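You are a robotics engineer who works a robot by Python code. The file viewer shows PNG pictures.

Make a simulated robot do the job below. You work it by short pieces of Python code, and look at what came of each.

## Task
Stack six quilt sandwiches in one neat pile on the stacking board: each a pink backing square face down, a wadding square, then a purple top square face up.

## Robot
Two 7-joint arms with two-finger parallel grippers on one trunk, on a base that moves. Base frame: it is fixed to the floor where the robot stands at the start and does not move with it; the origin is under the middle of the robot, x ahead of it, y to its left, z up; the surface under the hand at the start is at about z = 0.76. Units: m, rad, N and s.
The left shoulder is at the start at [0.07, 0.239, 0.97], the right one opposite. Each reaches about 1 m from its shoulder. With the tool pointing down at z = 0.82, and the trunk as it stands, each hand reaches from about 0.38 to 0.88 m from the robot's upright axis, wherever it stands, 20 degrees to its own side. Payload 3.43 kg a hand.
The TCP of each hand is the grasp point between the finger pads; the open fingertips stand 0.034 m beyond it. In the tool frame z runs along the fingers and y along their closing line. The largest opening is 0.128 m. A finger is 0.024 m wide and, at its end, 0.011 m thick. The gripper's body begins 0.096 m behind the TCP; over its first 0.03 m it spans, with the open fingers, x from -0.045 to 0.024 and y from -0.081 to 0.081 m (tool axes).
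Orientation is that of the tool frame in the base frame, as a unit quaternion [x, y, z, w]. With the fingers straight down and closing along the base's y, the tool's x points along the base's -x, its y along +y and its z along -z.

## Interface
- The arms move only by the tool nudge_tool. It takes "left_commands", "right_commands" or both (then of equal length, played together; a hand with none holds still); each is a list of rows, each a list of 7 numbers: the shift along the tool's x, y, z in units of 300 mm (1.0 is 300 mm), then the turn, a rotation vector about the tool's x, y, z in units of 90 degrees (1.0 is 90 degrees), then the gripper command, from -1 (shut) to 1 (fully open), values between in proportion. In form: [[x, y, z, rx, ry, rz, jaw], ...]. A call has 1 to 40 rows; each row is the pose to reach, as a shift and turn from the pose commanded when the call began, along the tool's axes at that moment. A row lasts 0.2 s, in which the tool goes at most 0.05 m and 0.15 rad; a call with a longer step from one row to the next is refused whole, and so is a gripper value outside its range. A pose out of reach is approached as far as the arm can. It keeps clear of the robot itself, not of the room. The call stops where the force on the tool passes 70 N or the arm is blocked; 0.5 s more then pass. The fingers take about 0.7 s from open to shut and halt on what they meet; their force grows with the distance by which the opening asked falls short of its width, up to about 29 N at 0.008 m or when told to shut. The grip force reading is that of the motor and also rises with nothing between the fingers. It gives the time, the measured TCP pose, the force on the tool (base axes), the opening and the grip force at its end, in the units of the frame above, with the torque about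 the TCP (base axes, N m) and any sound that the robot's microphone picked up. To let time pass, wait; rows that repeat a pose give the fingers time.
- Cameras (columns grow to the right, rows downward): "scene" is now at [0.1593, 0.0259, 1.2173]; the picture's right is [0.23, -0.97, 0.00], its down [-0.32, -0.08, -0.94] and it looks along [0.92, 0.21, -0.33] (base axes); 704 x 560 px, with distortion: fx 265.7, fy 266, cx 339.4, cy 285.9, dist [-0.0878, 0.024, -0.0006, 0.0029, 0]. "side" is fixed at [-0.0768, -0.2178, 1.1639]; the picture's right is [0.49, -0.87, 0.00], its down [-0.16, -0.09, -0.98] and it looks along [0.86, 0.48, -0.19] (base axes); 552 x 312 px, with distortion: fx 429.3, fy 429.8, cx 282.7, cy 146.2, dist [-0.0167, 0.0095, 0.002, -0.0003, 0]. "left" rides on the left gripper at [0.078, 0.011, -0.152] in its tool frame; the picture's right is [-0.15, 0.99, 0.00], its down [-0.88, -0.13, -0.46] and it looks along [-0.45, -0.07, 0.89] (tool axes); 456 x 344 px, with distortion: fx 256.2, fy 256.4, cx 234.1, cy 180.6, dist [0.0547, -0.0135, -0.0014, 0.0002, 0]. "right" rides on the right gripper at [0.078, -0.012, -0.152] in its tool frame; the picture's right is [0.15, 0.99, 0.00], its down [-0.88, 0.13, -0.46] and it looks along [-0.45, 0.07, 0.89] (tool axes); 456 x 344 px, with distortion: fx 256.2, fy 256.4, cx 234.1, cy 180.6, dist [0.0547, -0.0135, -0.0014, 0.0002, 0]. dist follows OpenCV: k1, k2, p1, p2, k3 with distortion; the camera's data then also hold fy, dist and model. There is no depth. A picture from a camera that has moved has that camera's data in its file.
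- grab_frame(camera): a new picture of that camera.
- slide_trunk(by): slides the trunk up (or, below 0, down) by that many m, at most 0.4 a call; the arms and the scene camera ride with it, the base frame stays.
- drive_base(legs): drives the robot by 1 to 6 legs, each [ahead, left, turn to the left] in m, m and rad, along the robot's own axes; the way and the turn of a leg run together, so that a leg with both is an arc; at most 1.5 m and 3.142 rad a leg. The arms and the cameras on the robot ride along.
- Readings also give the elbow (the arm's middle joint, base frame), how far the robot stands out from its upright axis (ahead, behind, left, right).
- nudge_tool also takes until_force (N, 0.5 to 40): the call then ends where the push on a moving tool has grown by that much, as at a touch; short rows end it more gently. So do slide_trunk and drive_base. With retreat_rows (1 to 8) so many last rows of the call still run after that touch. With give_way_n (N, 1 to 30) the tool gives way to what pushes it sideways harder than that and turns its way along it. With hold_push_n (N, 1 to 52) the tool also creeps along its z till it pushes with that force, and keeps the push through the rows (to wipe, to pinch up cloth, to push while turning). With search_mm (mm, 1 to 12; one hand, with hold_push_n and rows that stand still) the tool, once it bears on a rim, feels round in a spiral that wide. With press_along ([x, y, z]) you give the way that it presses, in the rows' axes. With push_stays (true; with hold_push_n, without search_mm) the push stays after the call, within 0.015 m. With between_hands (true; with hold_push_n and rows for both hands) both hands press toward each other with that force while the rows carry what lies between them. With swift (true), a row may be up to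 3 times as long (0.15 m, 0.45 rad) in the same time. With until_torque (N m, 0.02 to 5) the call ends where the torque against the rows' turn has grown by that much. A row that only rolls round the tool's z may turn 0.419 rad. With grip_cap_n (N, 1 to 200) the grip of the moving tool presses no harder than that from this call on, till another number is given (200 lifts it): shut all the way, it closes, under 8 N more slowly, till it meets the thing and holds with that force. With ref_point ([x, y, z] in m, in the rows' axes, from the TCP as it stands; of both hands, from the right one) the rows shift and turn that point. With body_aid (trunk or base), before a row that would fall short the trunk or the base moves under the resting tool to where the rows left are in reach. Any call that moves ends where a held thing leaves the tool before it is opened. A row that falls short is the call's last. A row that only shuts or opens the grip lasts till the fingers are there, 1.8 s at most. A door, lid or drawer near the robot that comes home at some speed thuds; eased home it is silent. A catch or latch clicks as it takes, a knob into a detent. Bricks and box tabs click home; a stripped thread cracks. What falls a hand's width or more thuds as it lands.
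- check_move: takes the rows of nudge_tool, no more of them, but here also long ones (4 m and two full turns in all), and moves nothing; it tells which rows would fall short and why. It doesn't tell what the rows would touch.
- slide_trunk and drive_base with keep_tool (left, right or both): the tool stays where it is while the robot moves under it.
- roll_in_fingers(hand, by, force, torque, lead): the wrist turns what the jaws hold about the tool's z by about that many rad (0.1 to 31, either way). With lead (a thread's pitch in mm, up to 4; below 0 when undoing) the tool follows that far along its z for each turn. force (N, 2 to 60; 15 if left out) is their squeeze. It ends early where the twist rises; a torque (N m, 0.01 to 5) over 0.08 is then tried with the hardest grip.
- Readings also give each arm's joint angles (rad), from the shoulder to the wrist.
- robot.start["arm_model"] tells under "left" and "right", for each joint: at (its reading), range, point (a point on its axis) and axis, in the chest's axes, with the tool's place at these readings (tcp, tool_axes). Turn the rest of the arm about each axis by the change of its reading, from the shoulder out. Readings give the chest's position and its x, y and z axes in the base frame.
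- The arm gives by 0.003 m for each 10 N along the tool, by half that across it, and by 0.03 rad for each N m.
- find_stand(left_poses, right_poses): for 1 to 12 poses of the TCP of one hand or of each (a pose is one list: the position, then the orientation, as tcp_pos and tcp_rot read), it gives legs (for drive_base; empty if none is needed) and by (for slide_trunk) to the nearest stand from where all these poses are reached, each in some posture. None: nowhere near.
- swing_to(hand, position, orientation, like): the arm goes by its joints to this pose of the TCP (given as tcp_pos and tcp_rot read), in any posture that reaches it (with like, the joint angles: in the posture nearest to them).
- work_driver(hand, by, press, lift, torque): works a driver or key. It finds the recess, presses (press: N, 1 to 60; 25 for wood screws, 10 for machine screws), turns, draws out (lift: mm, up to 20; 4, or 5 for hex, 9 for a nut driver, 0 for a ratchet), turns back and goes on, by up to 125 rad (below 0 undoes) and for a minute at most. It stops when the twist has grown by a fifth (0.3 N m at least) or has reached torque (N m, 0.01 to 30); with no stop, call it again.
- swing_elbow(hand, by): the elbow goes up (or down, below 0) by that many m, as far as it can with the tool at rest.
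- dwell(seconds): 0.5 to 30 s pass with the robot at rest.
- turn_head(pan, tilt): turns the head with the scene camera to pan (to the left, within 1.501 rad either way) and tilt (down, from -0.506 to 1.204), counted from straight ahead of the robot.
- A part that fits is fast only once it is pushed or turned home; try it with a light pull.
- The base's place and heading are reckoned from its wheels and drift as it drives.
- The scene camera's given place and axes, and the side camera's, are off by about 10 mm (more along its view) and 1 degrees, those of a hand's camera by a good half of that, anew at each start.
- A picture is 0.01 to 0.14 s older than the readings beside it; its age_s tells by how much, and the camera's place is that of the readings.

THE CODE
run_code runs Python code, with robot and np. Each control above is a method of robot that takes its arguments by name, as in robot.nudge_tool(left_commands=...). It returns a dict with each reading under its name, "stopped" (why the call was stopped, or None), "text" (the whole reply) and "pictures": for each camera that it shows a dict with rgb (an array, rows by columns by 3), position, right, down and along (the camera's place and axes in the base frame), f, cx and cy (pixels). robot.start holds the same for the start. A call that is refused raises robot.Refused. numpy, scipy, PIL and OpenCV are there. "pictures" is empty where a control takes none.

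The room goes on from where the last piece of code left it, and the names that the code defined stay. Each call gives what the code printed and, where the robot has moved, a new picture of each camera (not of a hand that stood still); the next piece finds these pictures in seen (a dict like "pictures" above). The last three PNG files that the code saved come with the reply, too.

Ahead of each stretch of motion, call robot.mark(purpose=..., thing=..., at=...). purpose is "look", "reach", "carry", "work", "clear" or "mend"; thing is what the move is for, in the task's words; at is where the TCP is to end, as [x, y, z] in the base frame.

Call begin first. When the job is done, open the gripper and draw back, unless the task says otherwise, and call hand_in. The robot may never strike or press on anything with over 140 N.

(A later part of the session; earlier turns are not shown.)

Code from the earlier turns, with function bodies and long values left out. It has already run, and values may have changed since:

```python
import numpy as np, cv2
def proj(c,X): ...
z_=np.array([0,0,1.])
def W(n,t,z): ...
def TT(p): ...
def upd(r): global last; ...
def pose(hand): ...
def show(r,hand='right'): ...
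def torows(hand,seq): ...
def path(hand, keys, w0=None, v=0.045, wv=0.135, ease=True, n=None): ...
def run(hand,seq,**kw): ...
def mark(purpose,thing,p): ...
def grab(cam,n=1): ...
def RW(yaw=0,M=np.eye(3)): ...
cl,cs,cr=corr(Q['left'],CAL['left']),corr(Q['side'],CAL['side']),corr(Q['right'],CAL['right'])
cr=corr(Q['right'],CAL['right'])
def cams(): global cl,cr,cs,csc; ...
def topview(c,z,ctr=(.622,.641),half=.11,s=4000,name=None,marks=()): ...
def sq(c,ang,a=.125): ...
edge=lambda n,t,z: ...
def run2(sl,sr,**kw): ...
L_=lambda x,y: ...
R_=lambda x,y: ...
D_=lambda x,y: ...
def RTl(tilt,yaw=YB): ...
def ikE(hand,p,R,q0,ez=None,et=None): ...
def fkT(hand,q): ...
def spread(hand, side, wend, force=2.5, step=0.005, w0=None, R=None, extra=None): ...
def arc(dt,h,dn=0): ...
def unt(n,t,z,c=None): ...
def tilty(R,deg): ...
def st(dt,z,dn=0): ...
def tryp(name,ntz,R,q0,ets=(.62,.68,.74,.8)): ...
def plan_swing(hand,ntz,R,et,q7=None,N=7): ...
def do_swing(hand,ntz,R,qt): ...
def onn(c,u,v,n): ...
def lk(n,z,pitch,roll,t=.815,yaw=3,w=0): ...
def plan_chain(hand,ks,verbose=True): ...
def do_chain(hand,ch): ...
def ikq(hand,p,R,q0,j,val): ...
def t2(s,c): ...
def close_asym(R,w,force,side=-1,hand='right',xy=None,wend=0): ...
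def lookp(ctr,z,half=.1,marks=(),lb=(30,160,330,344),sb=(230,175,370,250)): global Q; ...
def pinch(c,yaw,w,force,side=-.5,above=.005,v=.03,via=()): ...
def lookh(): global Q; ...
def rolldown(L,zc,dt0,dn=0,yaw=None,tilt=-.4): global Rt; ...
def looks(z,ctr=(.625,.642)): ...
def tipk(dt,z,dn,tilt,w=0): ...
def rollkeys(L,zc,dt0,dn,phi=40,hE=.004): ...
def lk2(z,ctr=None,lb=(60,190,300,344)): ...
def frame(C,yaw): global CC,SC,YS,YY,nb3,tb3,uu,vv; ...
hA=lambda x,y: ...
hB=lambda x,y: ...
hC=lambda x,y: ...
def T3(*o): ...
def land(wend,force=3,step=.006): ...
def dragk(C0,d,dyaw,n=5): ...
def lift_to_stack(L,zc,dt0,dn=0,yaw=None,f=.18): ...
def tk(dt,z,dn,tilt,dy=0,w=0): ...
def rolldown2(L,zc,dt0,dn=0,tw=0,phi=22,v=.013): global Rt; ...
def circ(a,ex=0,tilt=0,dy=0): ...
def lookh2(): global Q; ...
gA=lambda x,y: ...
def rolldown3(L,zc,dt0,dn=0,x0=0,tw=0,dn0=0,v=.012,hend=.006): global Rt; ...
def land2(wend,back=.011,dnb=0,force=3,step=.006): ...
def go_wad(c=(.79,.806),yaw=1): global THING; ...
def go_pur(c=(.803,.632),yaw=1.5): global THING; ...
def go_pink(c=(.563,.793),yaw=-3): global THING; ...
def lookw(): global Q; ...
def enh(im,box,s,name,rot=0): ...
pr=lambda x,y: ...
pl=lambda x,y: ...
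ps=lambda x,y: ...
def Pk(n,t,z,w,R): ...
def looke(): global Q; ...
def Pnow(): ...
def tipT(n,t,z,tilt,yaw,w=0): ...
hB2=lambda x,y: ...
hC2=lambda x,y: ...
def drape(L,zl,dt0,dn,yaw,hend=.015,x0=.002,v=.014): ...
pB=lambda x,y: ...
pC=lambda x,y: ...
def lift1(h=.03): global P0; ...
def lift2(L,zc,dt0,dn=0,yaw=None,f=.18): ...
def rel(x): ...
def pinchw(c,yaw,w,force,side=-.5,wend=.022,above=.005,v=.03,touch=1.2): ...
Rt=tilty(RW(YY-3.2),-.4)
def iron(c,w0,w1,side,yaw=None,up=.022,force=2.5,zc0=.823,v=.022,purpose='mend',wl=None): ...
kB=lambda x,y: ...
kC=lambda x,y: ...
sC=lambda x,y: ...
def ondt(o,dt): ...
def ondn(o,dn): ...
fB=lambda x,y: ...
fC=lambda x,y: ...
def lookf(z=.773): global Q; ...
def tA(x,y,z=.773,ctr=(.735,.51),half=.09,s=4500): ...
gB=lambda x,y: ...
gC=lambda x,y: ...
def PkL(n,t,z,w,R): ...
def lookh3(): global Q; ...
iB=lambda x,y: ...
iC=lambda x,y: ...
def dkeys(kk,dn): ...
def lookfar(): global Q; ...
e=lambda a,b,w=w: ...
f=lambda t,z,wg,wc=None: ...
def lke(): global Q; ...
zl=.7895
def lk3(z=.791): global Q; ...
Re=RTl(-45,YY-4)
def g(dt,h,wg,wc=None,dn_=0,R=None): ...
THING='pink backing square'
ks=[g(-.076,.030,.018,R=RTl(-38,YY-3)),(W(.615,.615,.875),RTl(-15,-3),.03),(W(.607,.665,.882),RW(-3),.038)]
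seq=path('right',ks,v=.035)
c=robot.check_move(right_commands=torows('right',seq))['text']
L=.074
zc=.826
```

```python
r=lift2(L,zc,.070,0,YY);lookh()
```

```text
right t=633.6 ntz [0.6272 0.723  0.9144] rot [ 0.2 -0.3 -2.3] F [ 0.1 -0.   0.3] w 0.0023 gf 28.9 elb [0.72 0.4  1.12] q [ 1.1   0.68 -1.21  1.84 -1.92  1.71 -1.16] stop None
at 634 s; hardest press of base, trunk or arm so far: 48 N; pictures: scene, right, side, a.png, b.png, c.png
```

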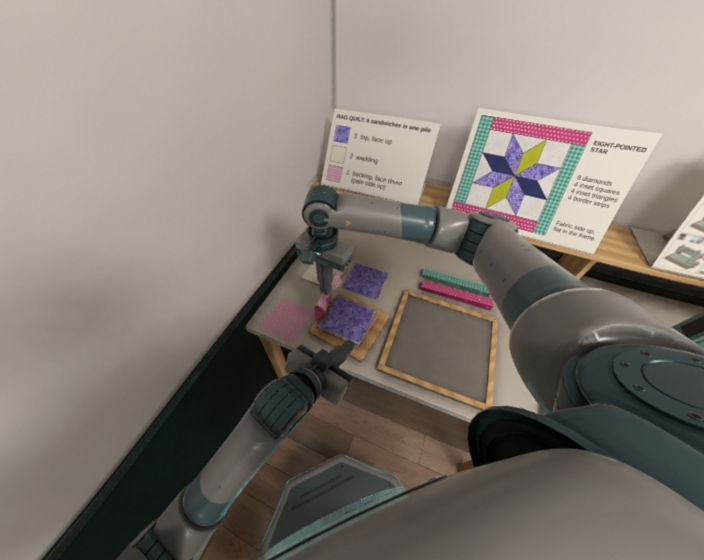

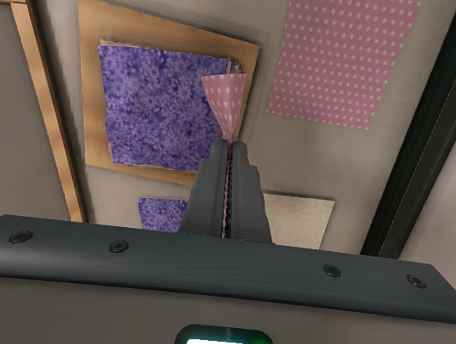

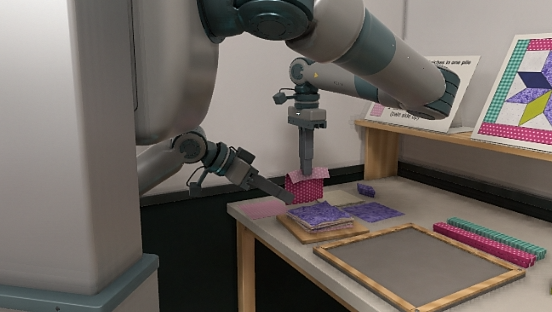

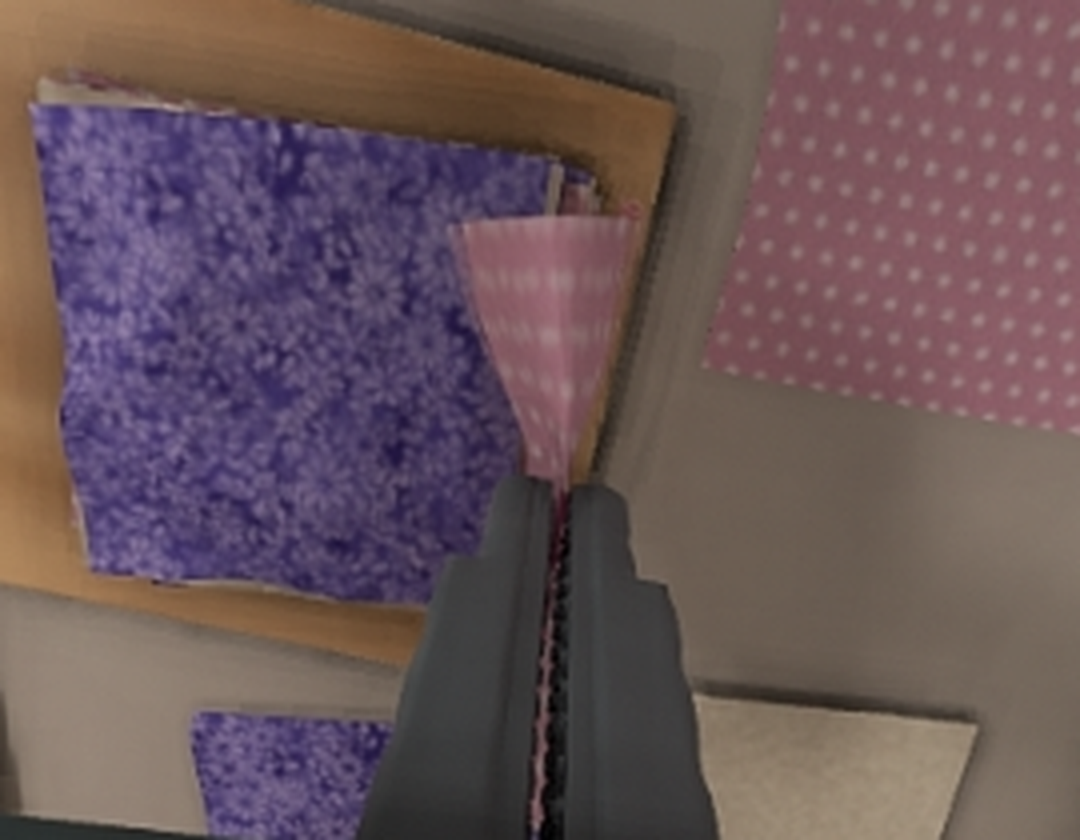

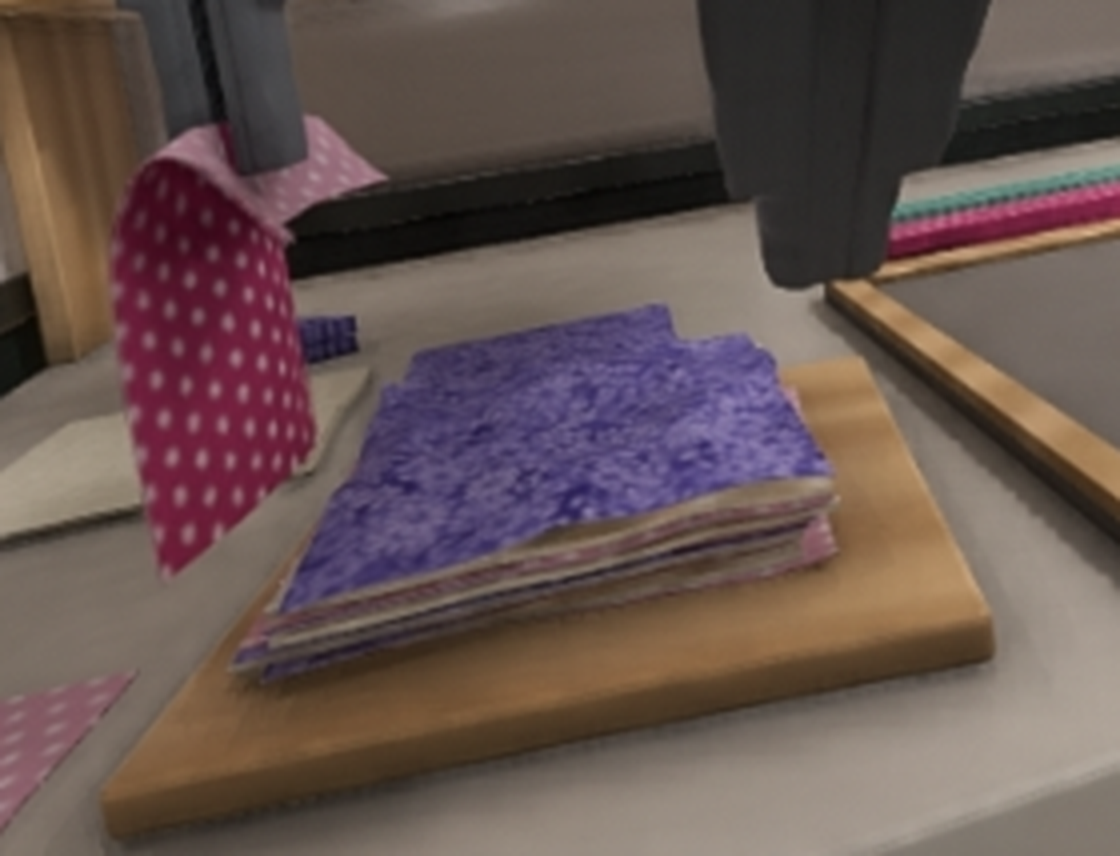

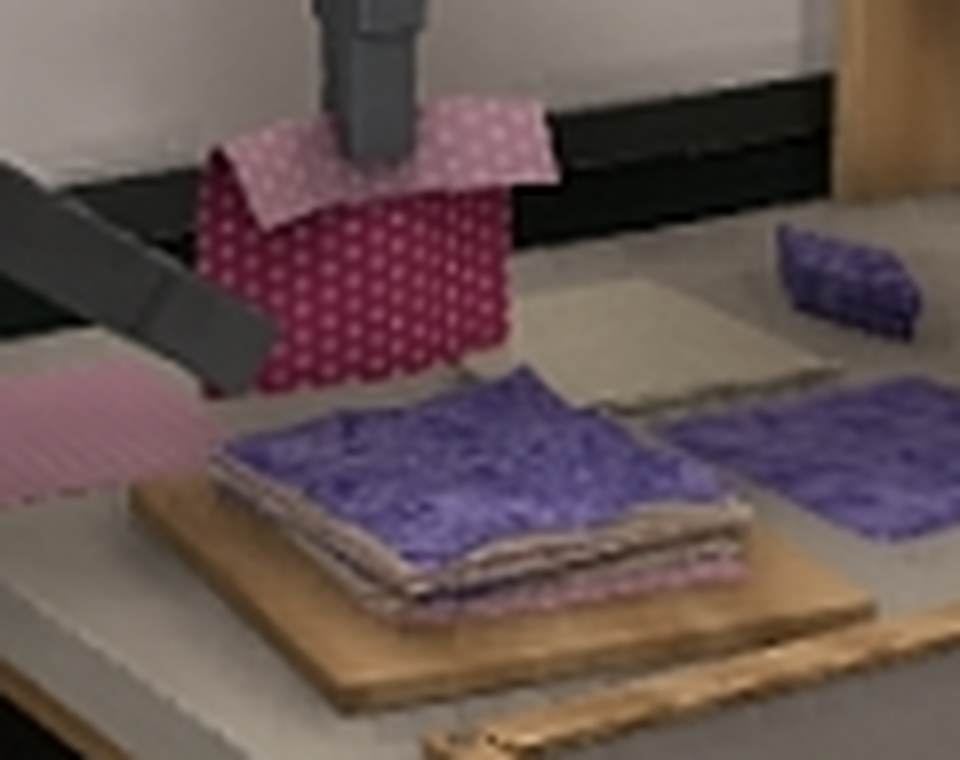

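```python
print('bottom near',rel(T3(hA(638,200),hB(168,580),hC(203,398))))
print('bottom far',rel(T3(hB(316,445),hC(510,340))))
print('flap near',rel(T3(hA(452,224),hB(292,240),hC(268,230))))
print('flap far',rel(T3(hB(387,179),hC(560,182))))
print('purple FL',rel(T3(hB(388,385),hC(525,365))))
print('purple NL',rel(T3(hA(552,157),hB(280,610),hC(225,445))))
print('purple NR',rel(T3(hA(32,103),hB(832,475),hC(420,568))))
print('tip',rel(Pnow()))
```

```text
[0.5701 0.7346 0.8001] [0.0023, 0.0013, 0.0011]
bottom near (np.float64(-0.0572), np.float64(0.08), np.float64(0.8001))
[0.6958 0.738  0.7906] [0.0066, 0.0066]
bottom far (np.float64(0.0682), np.float64(0.0893), np.float64(0.7906))
[0.5738 0.6983 0.8666] [0.0024, 0.0008, 0.0026]
flap near (np.float64(-0.0519), np.float64(0.0439), np.float64(0.8666))
[0.6902 0.699  0.8666] [0.002, 0.002]
flap far (np.float64(0.0644), np.float64(0.0501), np.float64(0.8666))
[0.6829 0.7088 0.8006] [0.0017, 0.0017]
purple FL (np.float64(0.0567), np.float64(0.0595), np.float64(0.8006))
[0.5644 0.7128 0.7907] [0.0036, 0.0014, 0.0026]
purple NL (np.float64(-0.0619), np.float64(0.0579), np.float64(0.7907))
[0.5639 0.5905 0.7896] [0.0029, 0.0022, 0.0011]
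purple NR (np.float64(-0.0566), np.float64(-0.0642), np.float64(0.7896))
tip (np.float64(0.0005), np.float64(0.0701), np.float64(0.8804))
at 634 s; hardest press of base, trunk or arm so far: 48 N; pictures: none, as the robot has not moved
```

```python
def wipe(H,dtf,zc,dn0=0,dn=0,dts=.060,tw=0,v=.013,hend=.006):
    global Rt
    Rt=tilty(RW(YY),-.4);zs=zc-.034;k=H/.078
    kk=[(dts+.005,.081*k,1),(dts-.004,.074*k,1),(.040,.069*k,.9),(dtf+.039*k,.058*k,.6),(dtf+.019*k,.042*k,.3),(dtf+.006,.028,0),(dtf+.001,.018,0),(dtf,.010,0),(dtf,hend,0)]
    return run('right',path('right',[tk(x,zs+h,dn+dn0*g,0,tw*g) for x,h,g in kk],w0=0,v=v,wv=.07))
zc=.826
mark('carry',THING,st(-.021,zc,-.002))
r=wipe(.078,-.021,zc,dn0=-.001,dn=-.002,hend=.008);lk2(.793)
```

```text
right t=637.1 ntz [0.6195 0.6307 0.8332] rot [-0.2  0.4 -2.9] F [-0.1  1.5  2.4] w 0.0023 gf 28.8 elb [0.72 0.31 1.09] q [ 0.91  0.86 -1.25  1.99 -2.03  1.56 -1.15] stop None
at 637 s; hardest press of base, trunk or arm so far: 48 N; pictures: scene, right, side, a.png, b.png, c.png
```

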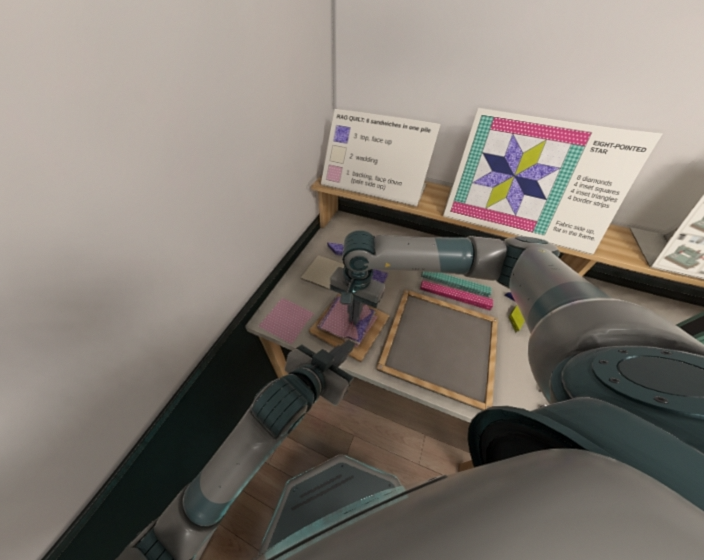

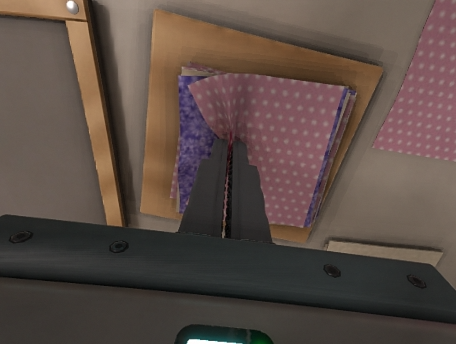

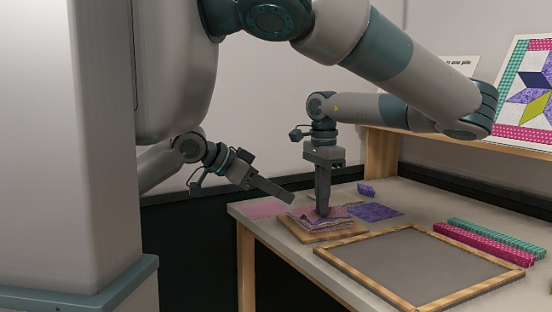

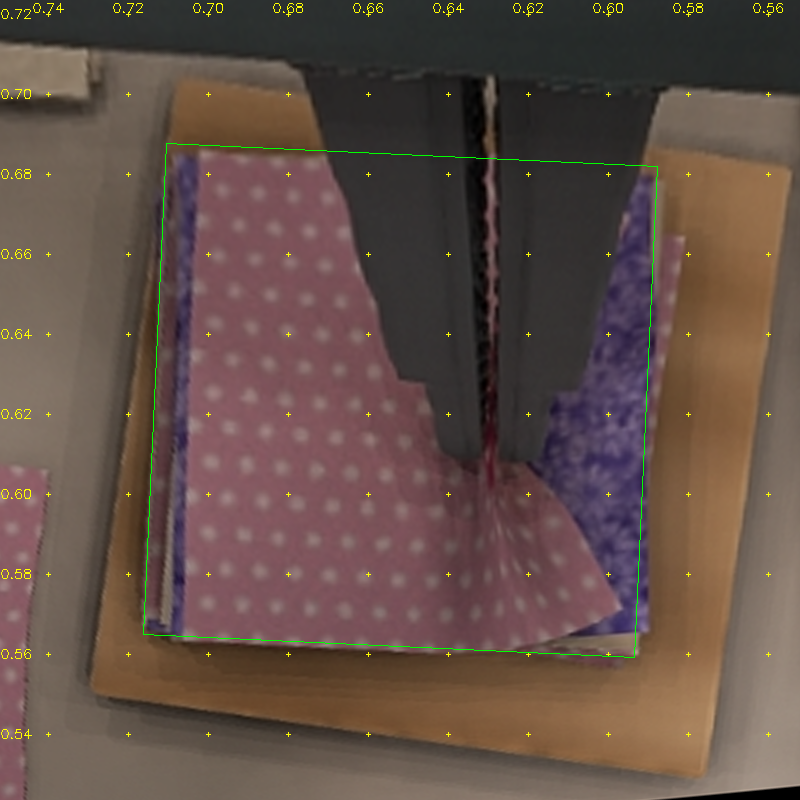

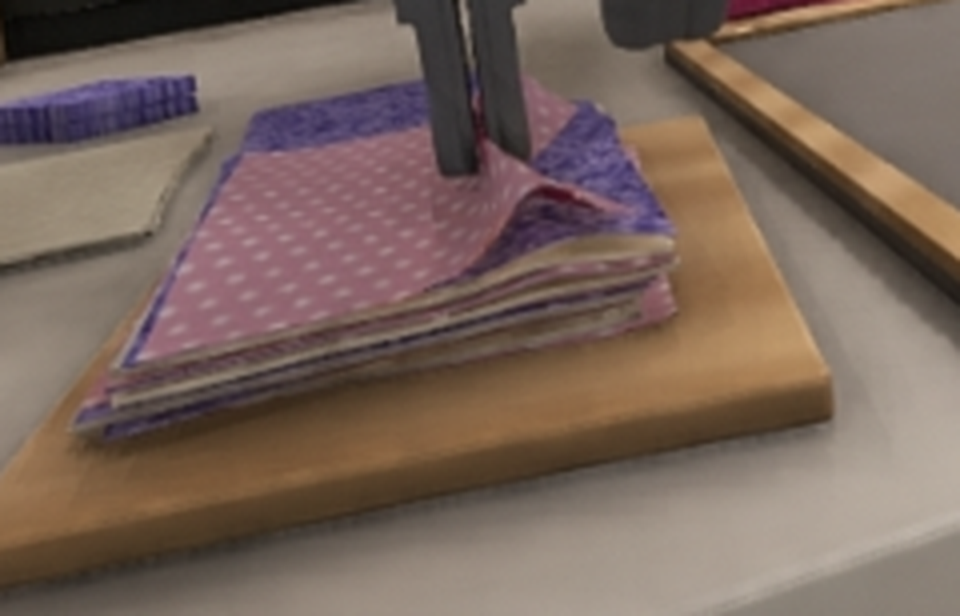

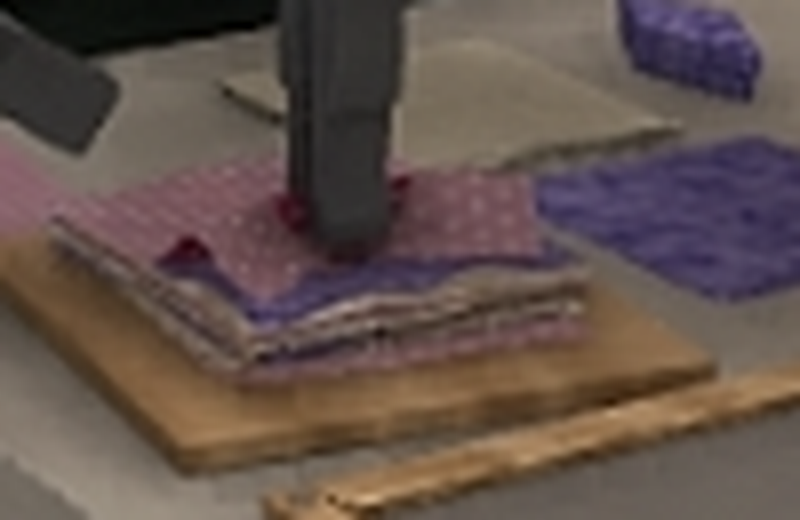

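```python
Q={k:grab(k,12) for k in ['right','left','side']};cams()
enh(Q['right']['rgb'],(170,60,290,180),8,'a.png');enh(Q['left']['rgb'],(140,195,240,270),11,'b.png',180);enh(Q['side']['rgb'],(295,198,355,235),18,'c.png')
p,R=pose('right')
for nm,d in [('tipc',0),('tipR',-.0115)]:
    X=p+.034*R[:,2]+R[:,1]*d
    print(nm,(proj(cs,X)[0]+.5-[295,198])*18,(np.array([455,343])-proj(cl,X)[0]+.5-[140,195])*11)
```

```text
tipc [488.3218 271.8427] [439.3148 394.073 ]
tipR [531.1448 296.5751] [550.0453 371.3531]
at 637 s; hardest press of base, trunk or arm so far: 48 N; pictures: a.png, b.png, c.png
```

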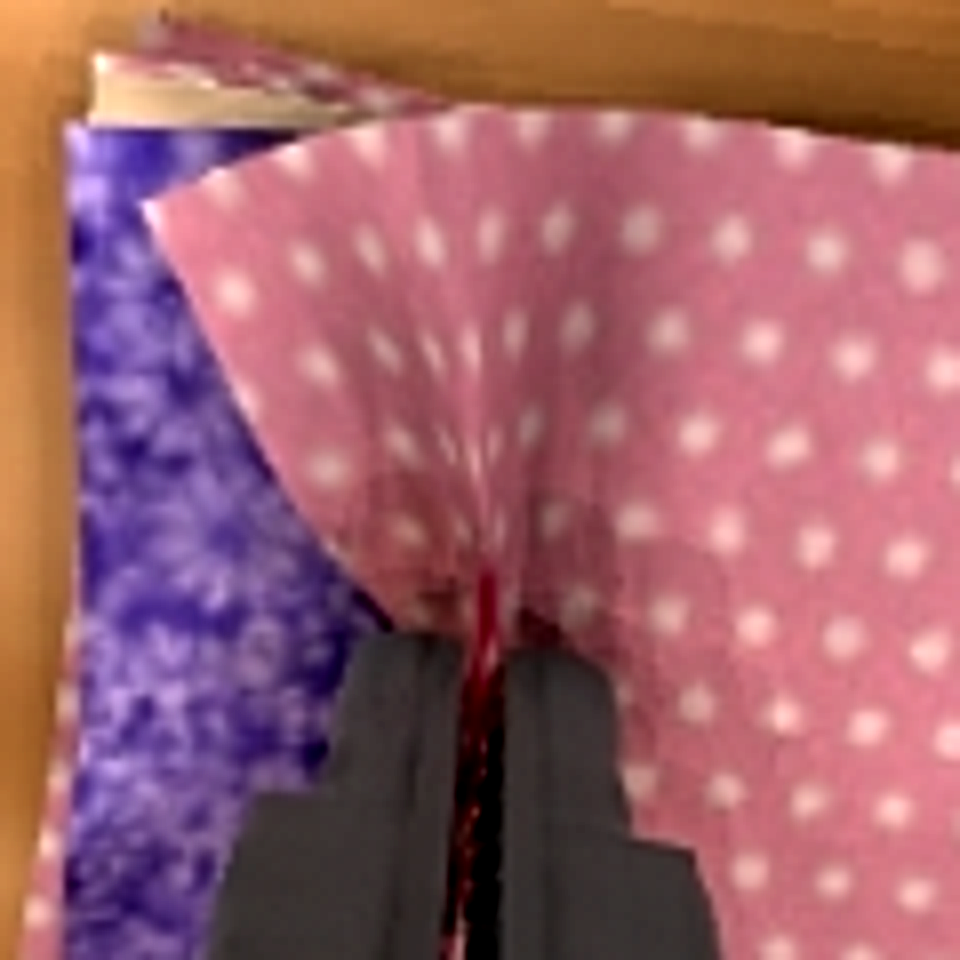

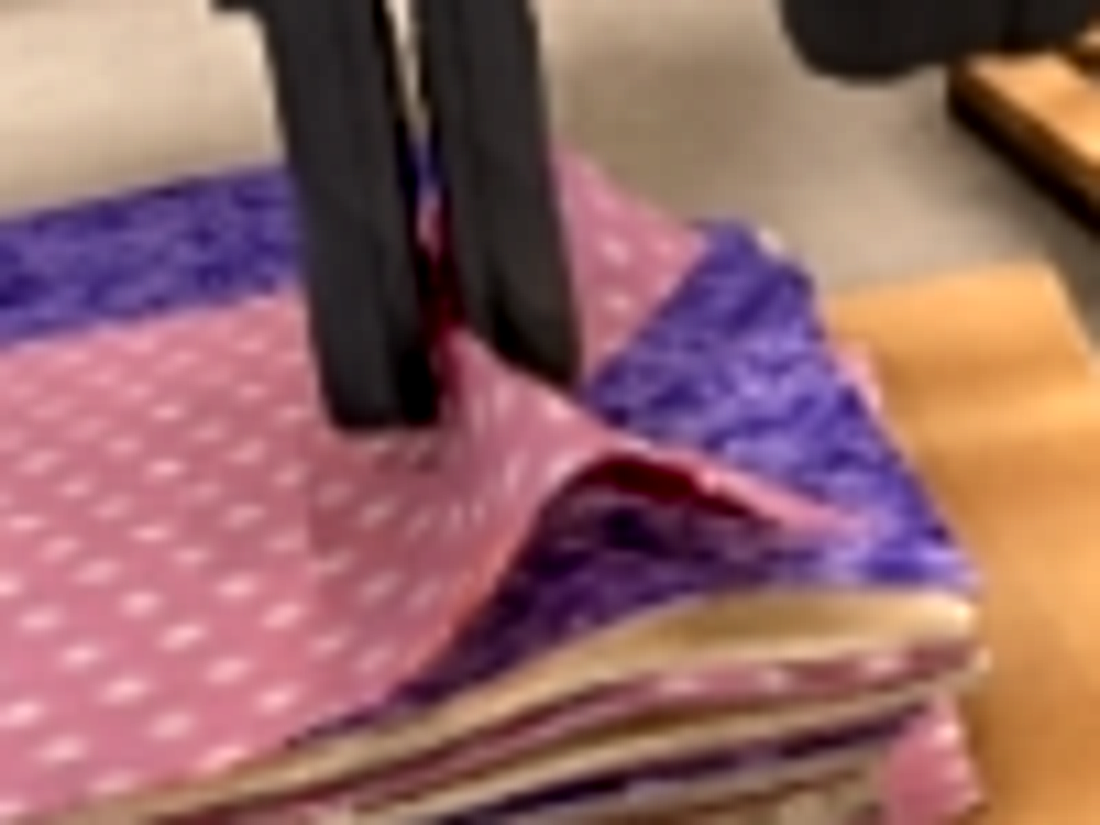

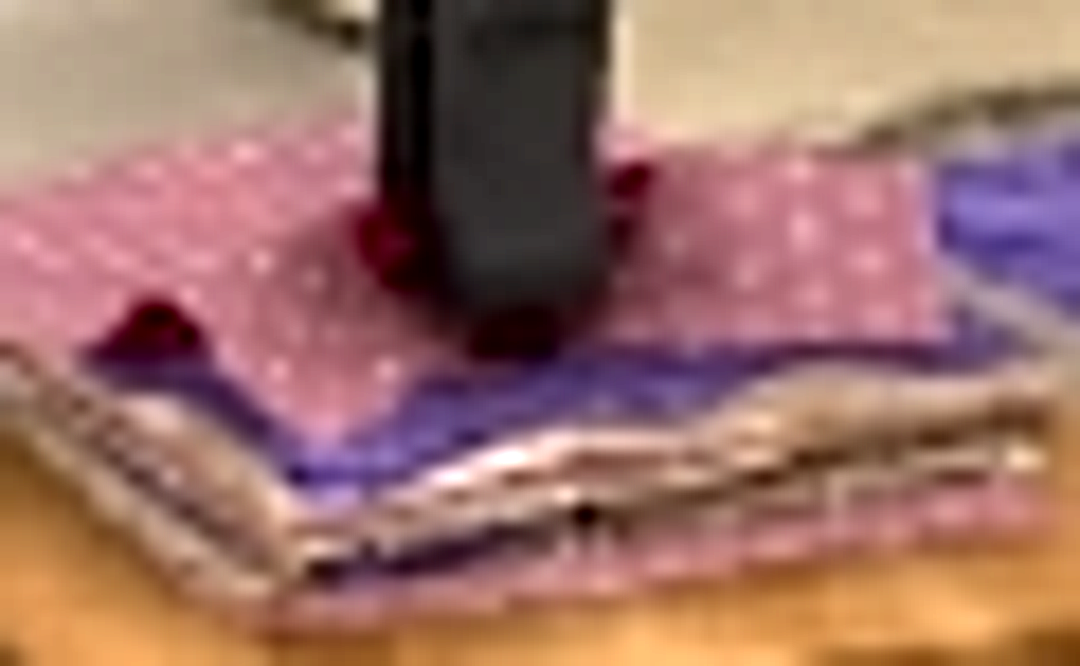

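```python
r=upd(robot.dwell(seconds=.6));show(r,'right');print(TT(r['right_torque']) if 'right_torque' in r else [k for k in r if 'torq' in k])
```

```text
right t=637.9 ntz [0.6196 0.6308 0.8331] rot [-0.2  0.4 -2.9] F [0.7 0.8 1.8] w 0.0023 gf 28.7 elb [0.72 0.31 1.09] q [ 0.91  0.86 -1.25  1.99 -2.03  1.56 -1.15] stop None
[ 0.0276 -0.0064  0.    ]
at 638 s; hardest press of base, trunk or arm so far: 48 N; pictures: scene, side
```

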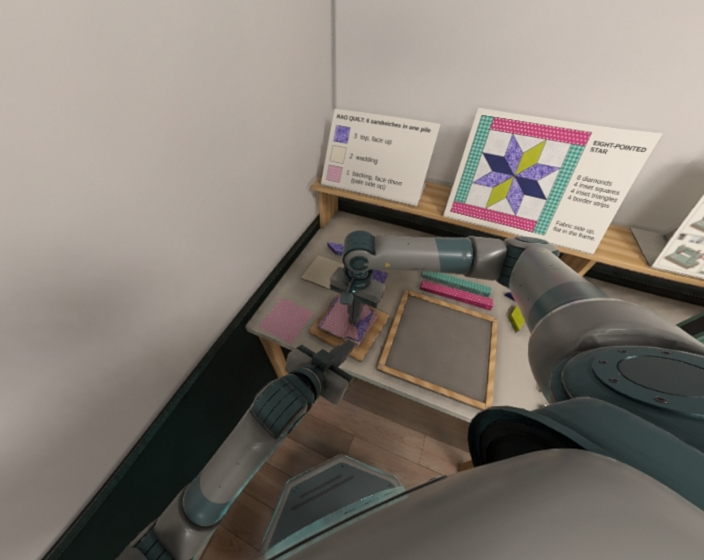

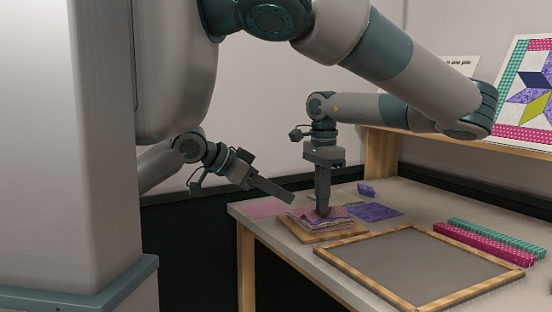

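```python
p,R=pose('right');y=Rt[:,1]
mark('work',THING,p+y*.007-z_*.004)
r=run('right',[(p+y*.002+z_*.0005,Rt,0),(p+y*.0045,Rt,0),(p+y*.0065-z_*.0015,Rt,0),(p+y*.0075-z_*.003,Rt,0)])
def lkc():
    global Q
    Q={k:grab(k,8) for k in ['right','left','side']};cams()
    topview(cr,.794,ctr=(CC[0],CC[1]),half=.09,s=5000,name='a.png',marks=[sq(CC,YY,.123)]);enh(Q['left']['rgb'],(80,195,240,290),7,'b.png',180);enh(Q['side']['rgb'],(285,198,355,238),16,'c.png')
lkc()
```

```text
right t=638.9 ntz [0.6189 0.6381 0.8318] rot [-0.4 -0.2 -2.7] F [-0.1 -0.3 -0.2] w 0.0023 gf 29.2 elb [0.71 0.31 1.08] q [ 0.92  0.83 -1.25  1.97 -2.04  1.57 -1.14] stop None
at 639 s; hardest press of base, trunk or arm so far: 48 N; pictures: scene, right, side, a.png, b.png, c.png
```

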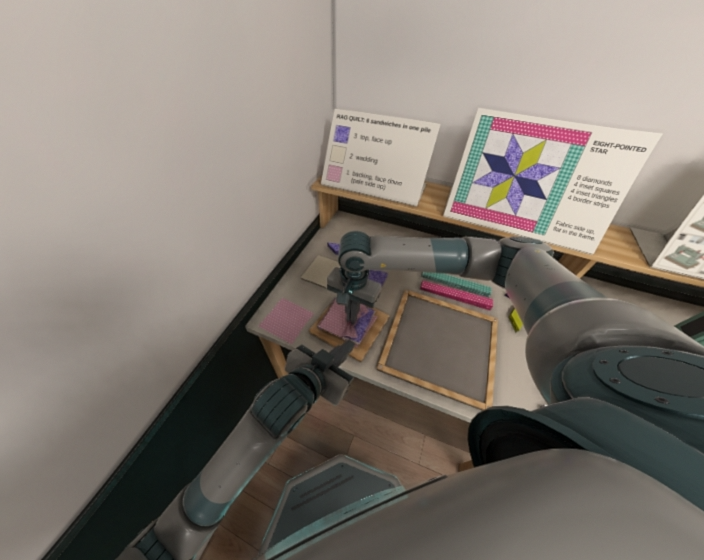

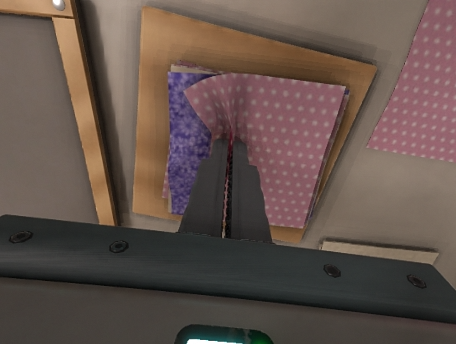

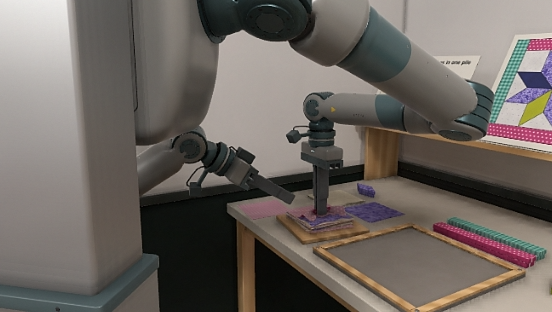

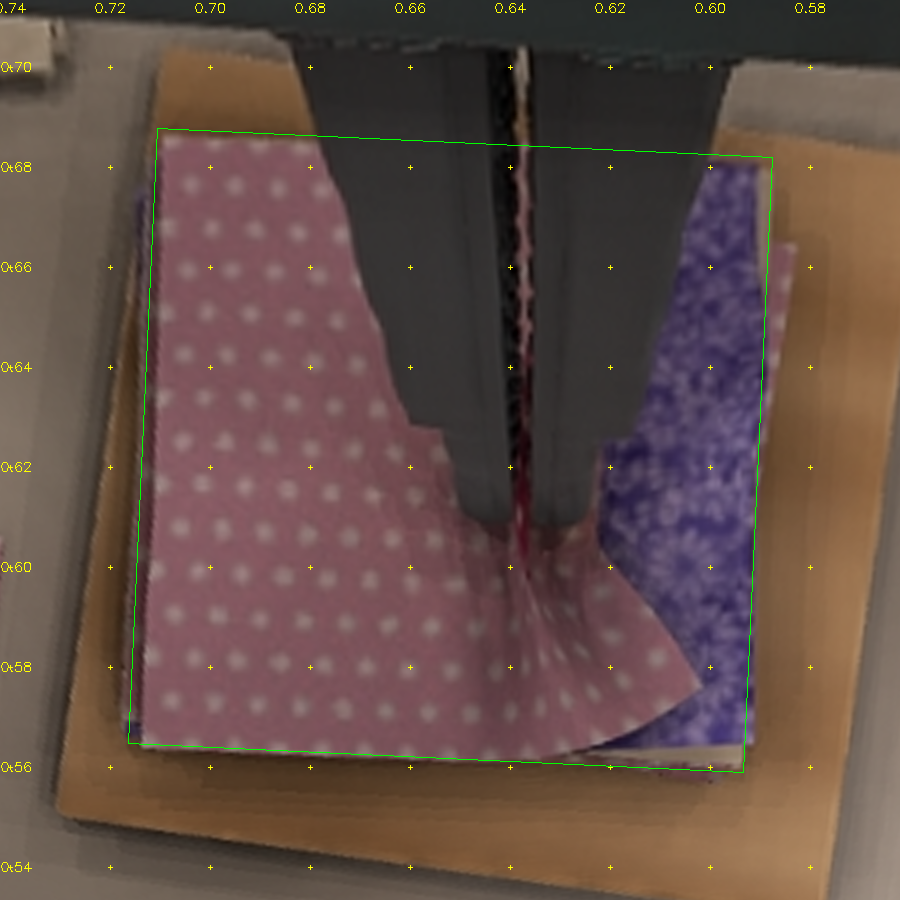

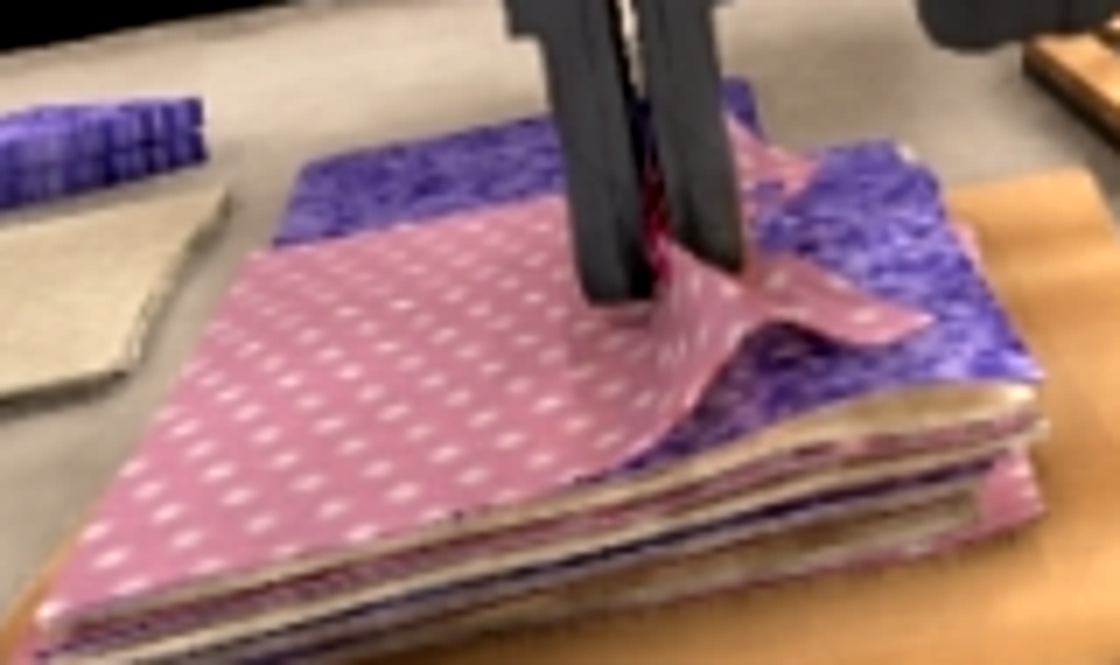

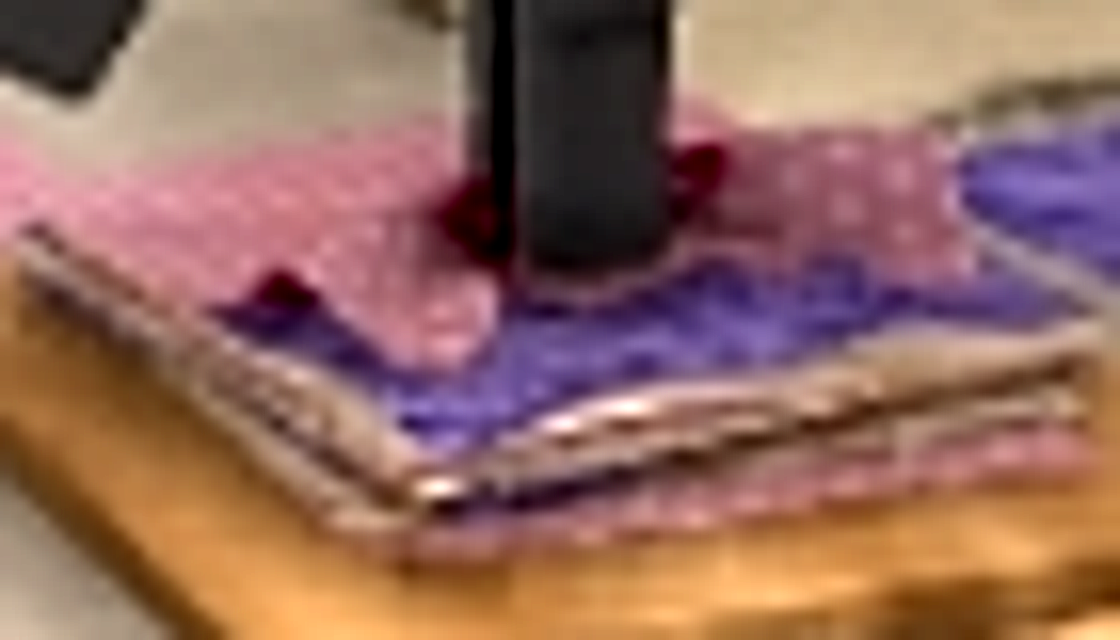

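```python
r=land2(.041,back=.003);lkc()
```

```text
right t=640.1 ntz [0.6196 0.6385 0.8259] rot [-0.4 -0.2 -2.8] F [-0.3 -0.6  1. ] w 0.0023 gf 28.9 elb [0.71 0.31 1.09] q [ 0.91  0.83 -1.26  1.96 -2.05  1.56 -1.15] stop stopped in row 1 (right hand): the force on the tool changed by as much as was asked; the commanded pose now lies on the row's line, as far along as the tool got
contact 0.8259 expected 0.826
right t=642.7 ntz [0.6177 0.6208 0.8242] rot [-0.1 -0.  -2.7] F [ 0.5 -0.5  3.1] w 0.0412 gf 0.1 elb [0.71 0.3  1.09] q [ 0.89  0.87 -1.26  2.   -2.05  1.55 -1.14] stop None
at 643 s; hardest press of base, trunk or arm so far: 48 N; pictures: scene, right, side, a.png, b.png, c.png
```

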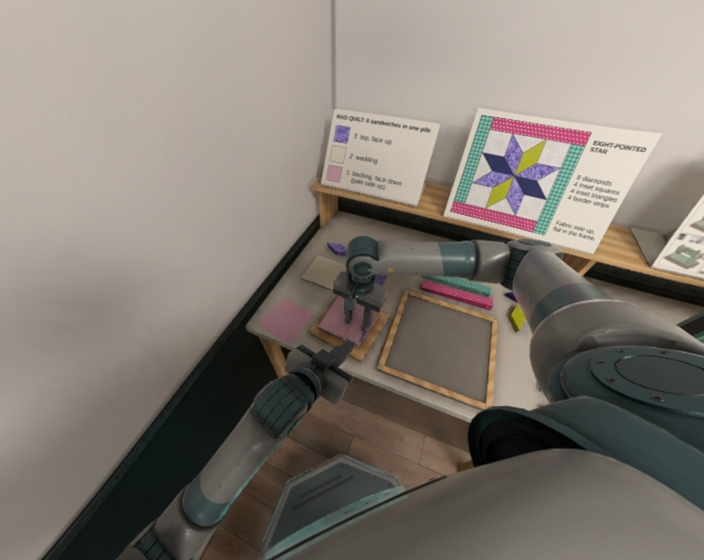

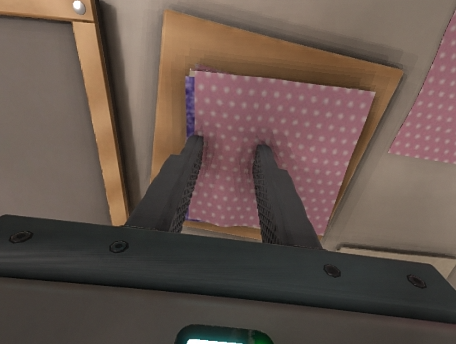

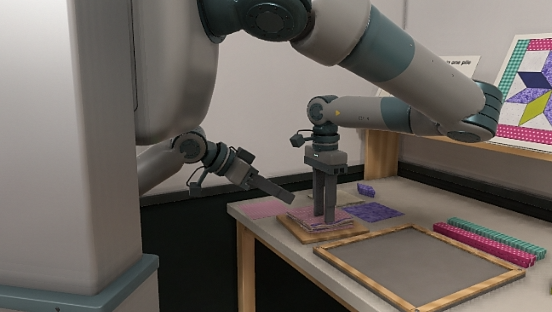

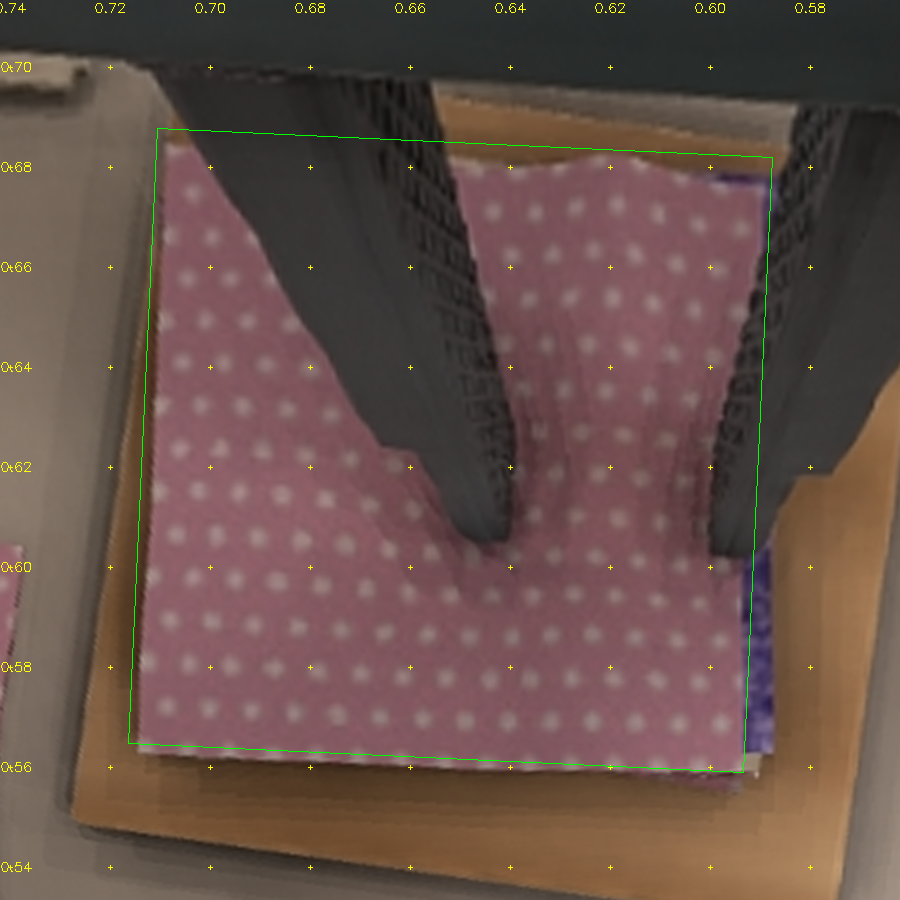

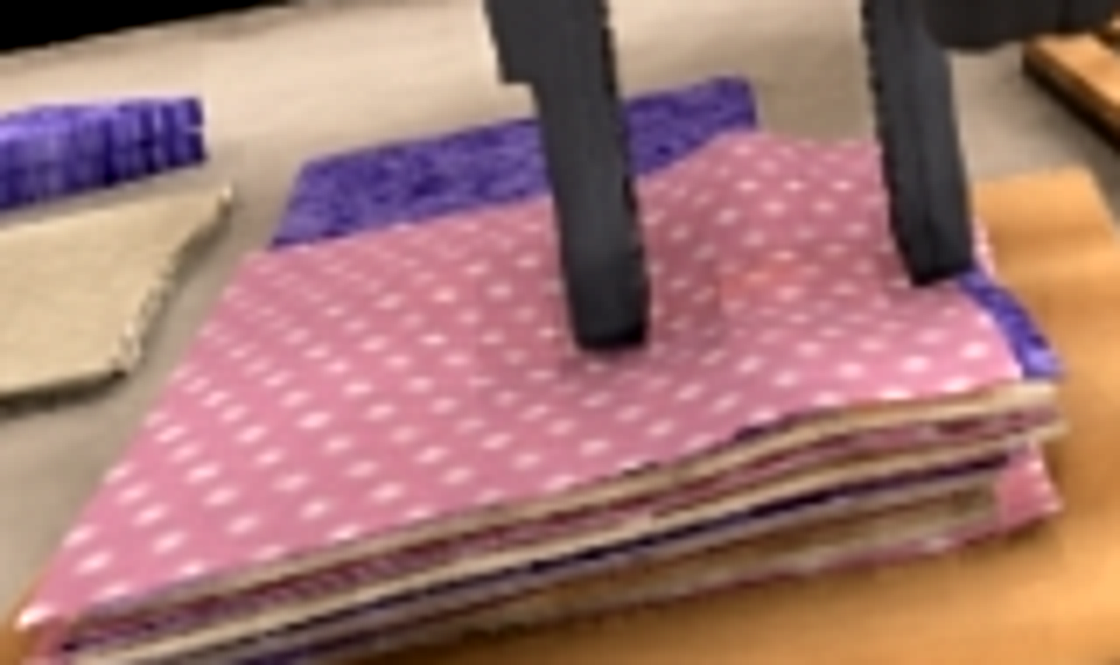

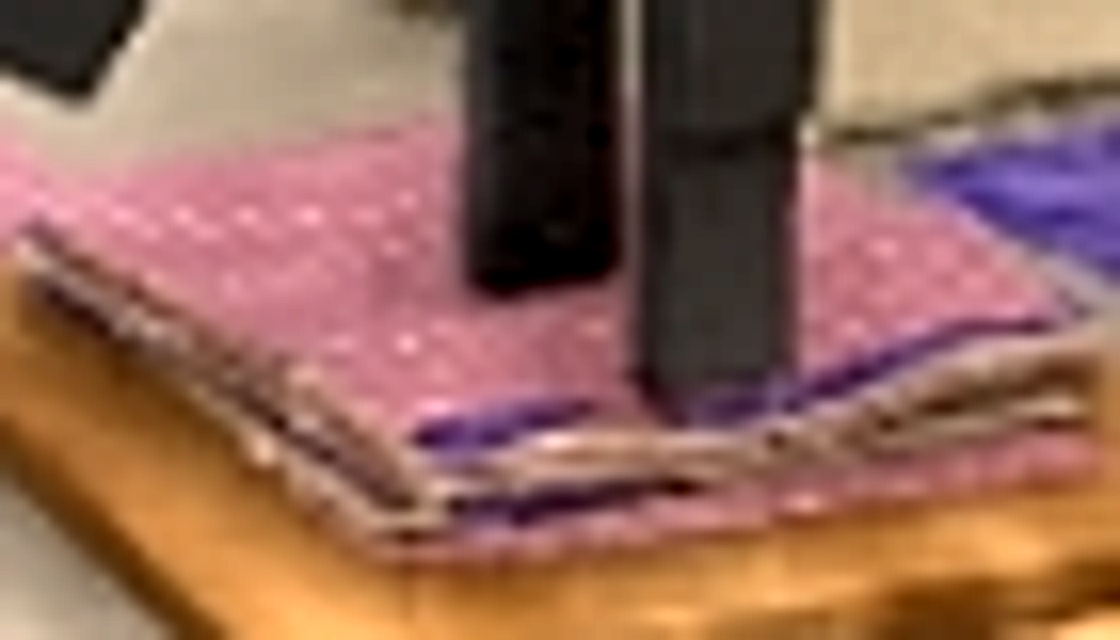

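```python
go_wad((.787,.786),1)
lookp((.786,.81),.766,lb=(0,170,300,344))
```

```text
right t=644.9 ntz [0.7893 0.7886 0.8443] rot [-0.4  0.2  1.3] F [-0.3  0.4  0.6] w 0.0479 gf 0.1 elb [0.7  0.46 1.12] q [ 1.15  0.53 -1.24  1.09 -1.94  1.5  -1.77] stop None
at 645 s; hardest press of base, trunk or arm so far: 48 N; pictures: scene, right, side, a.png, b.png, c.png
```

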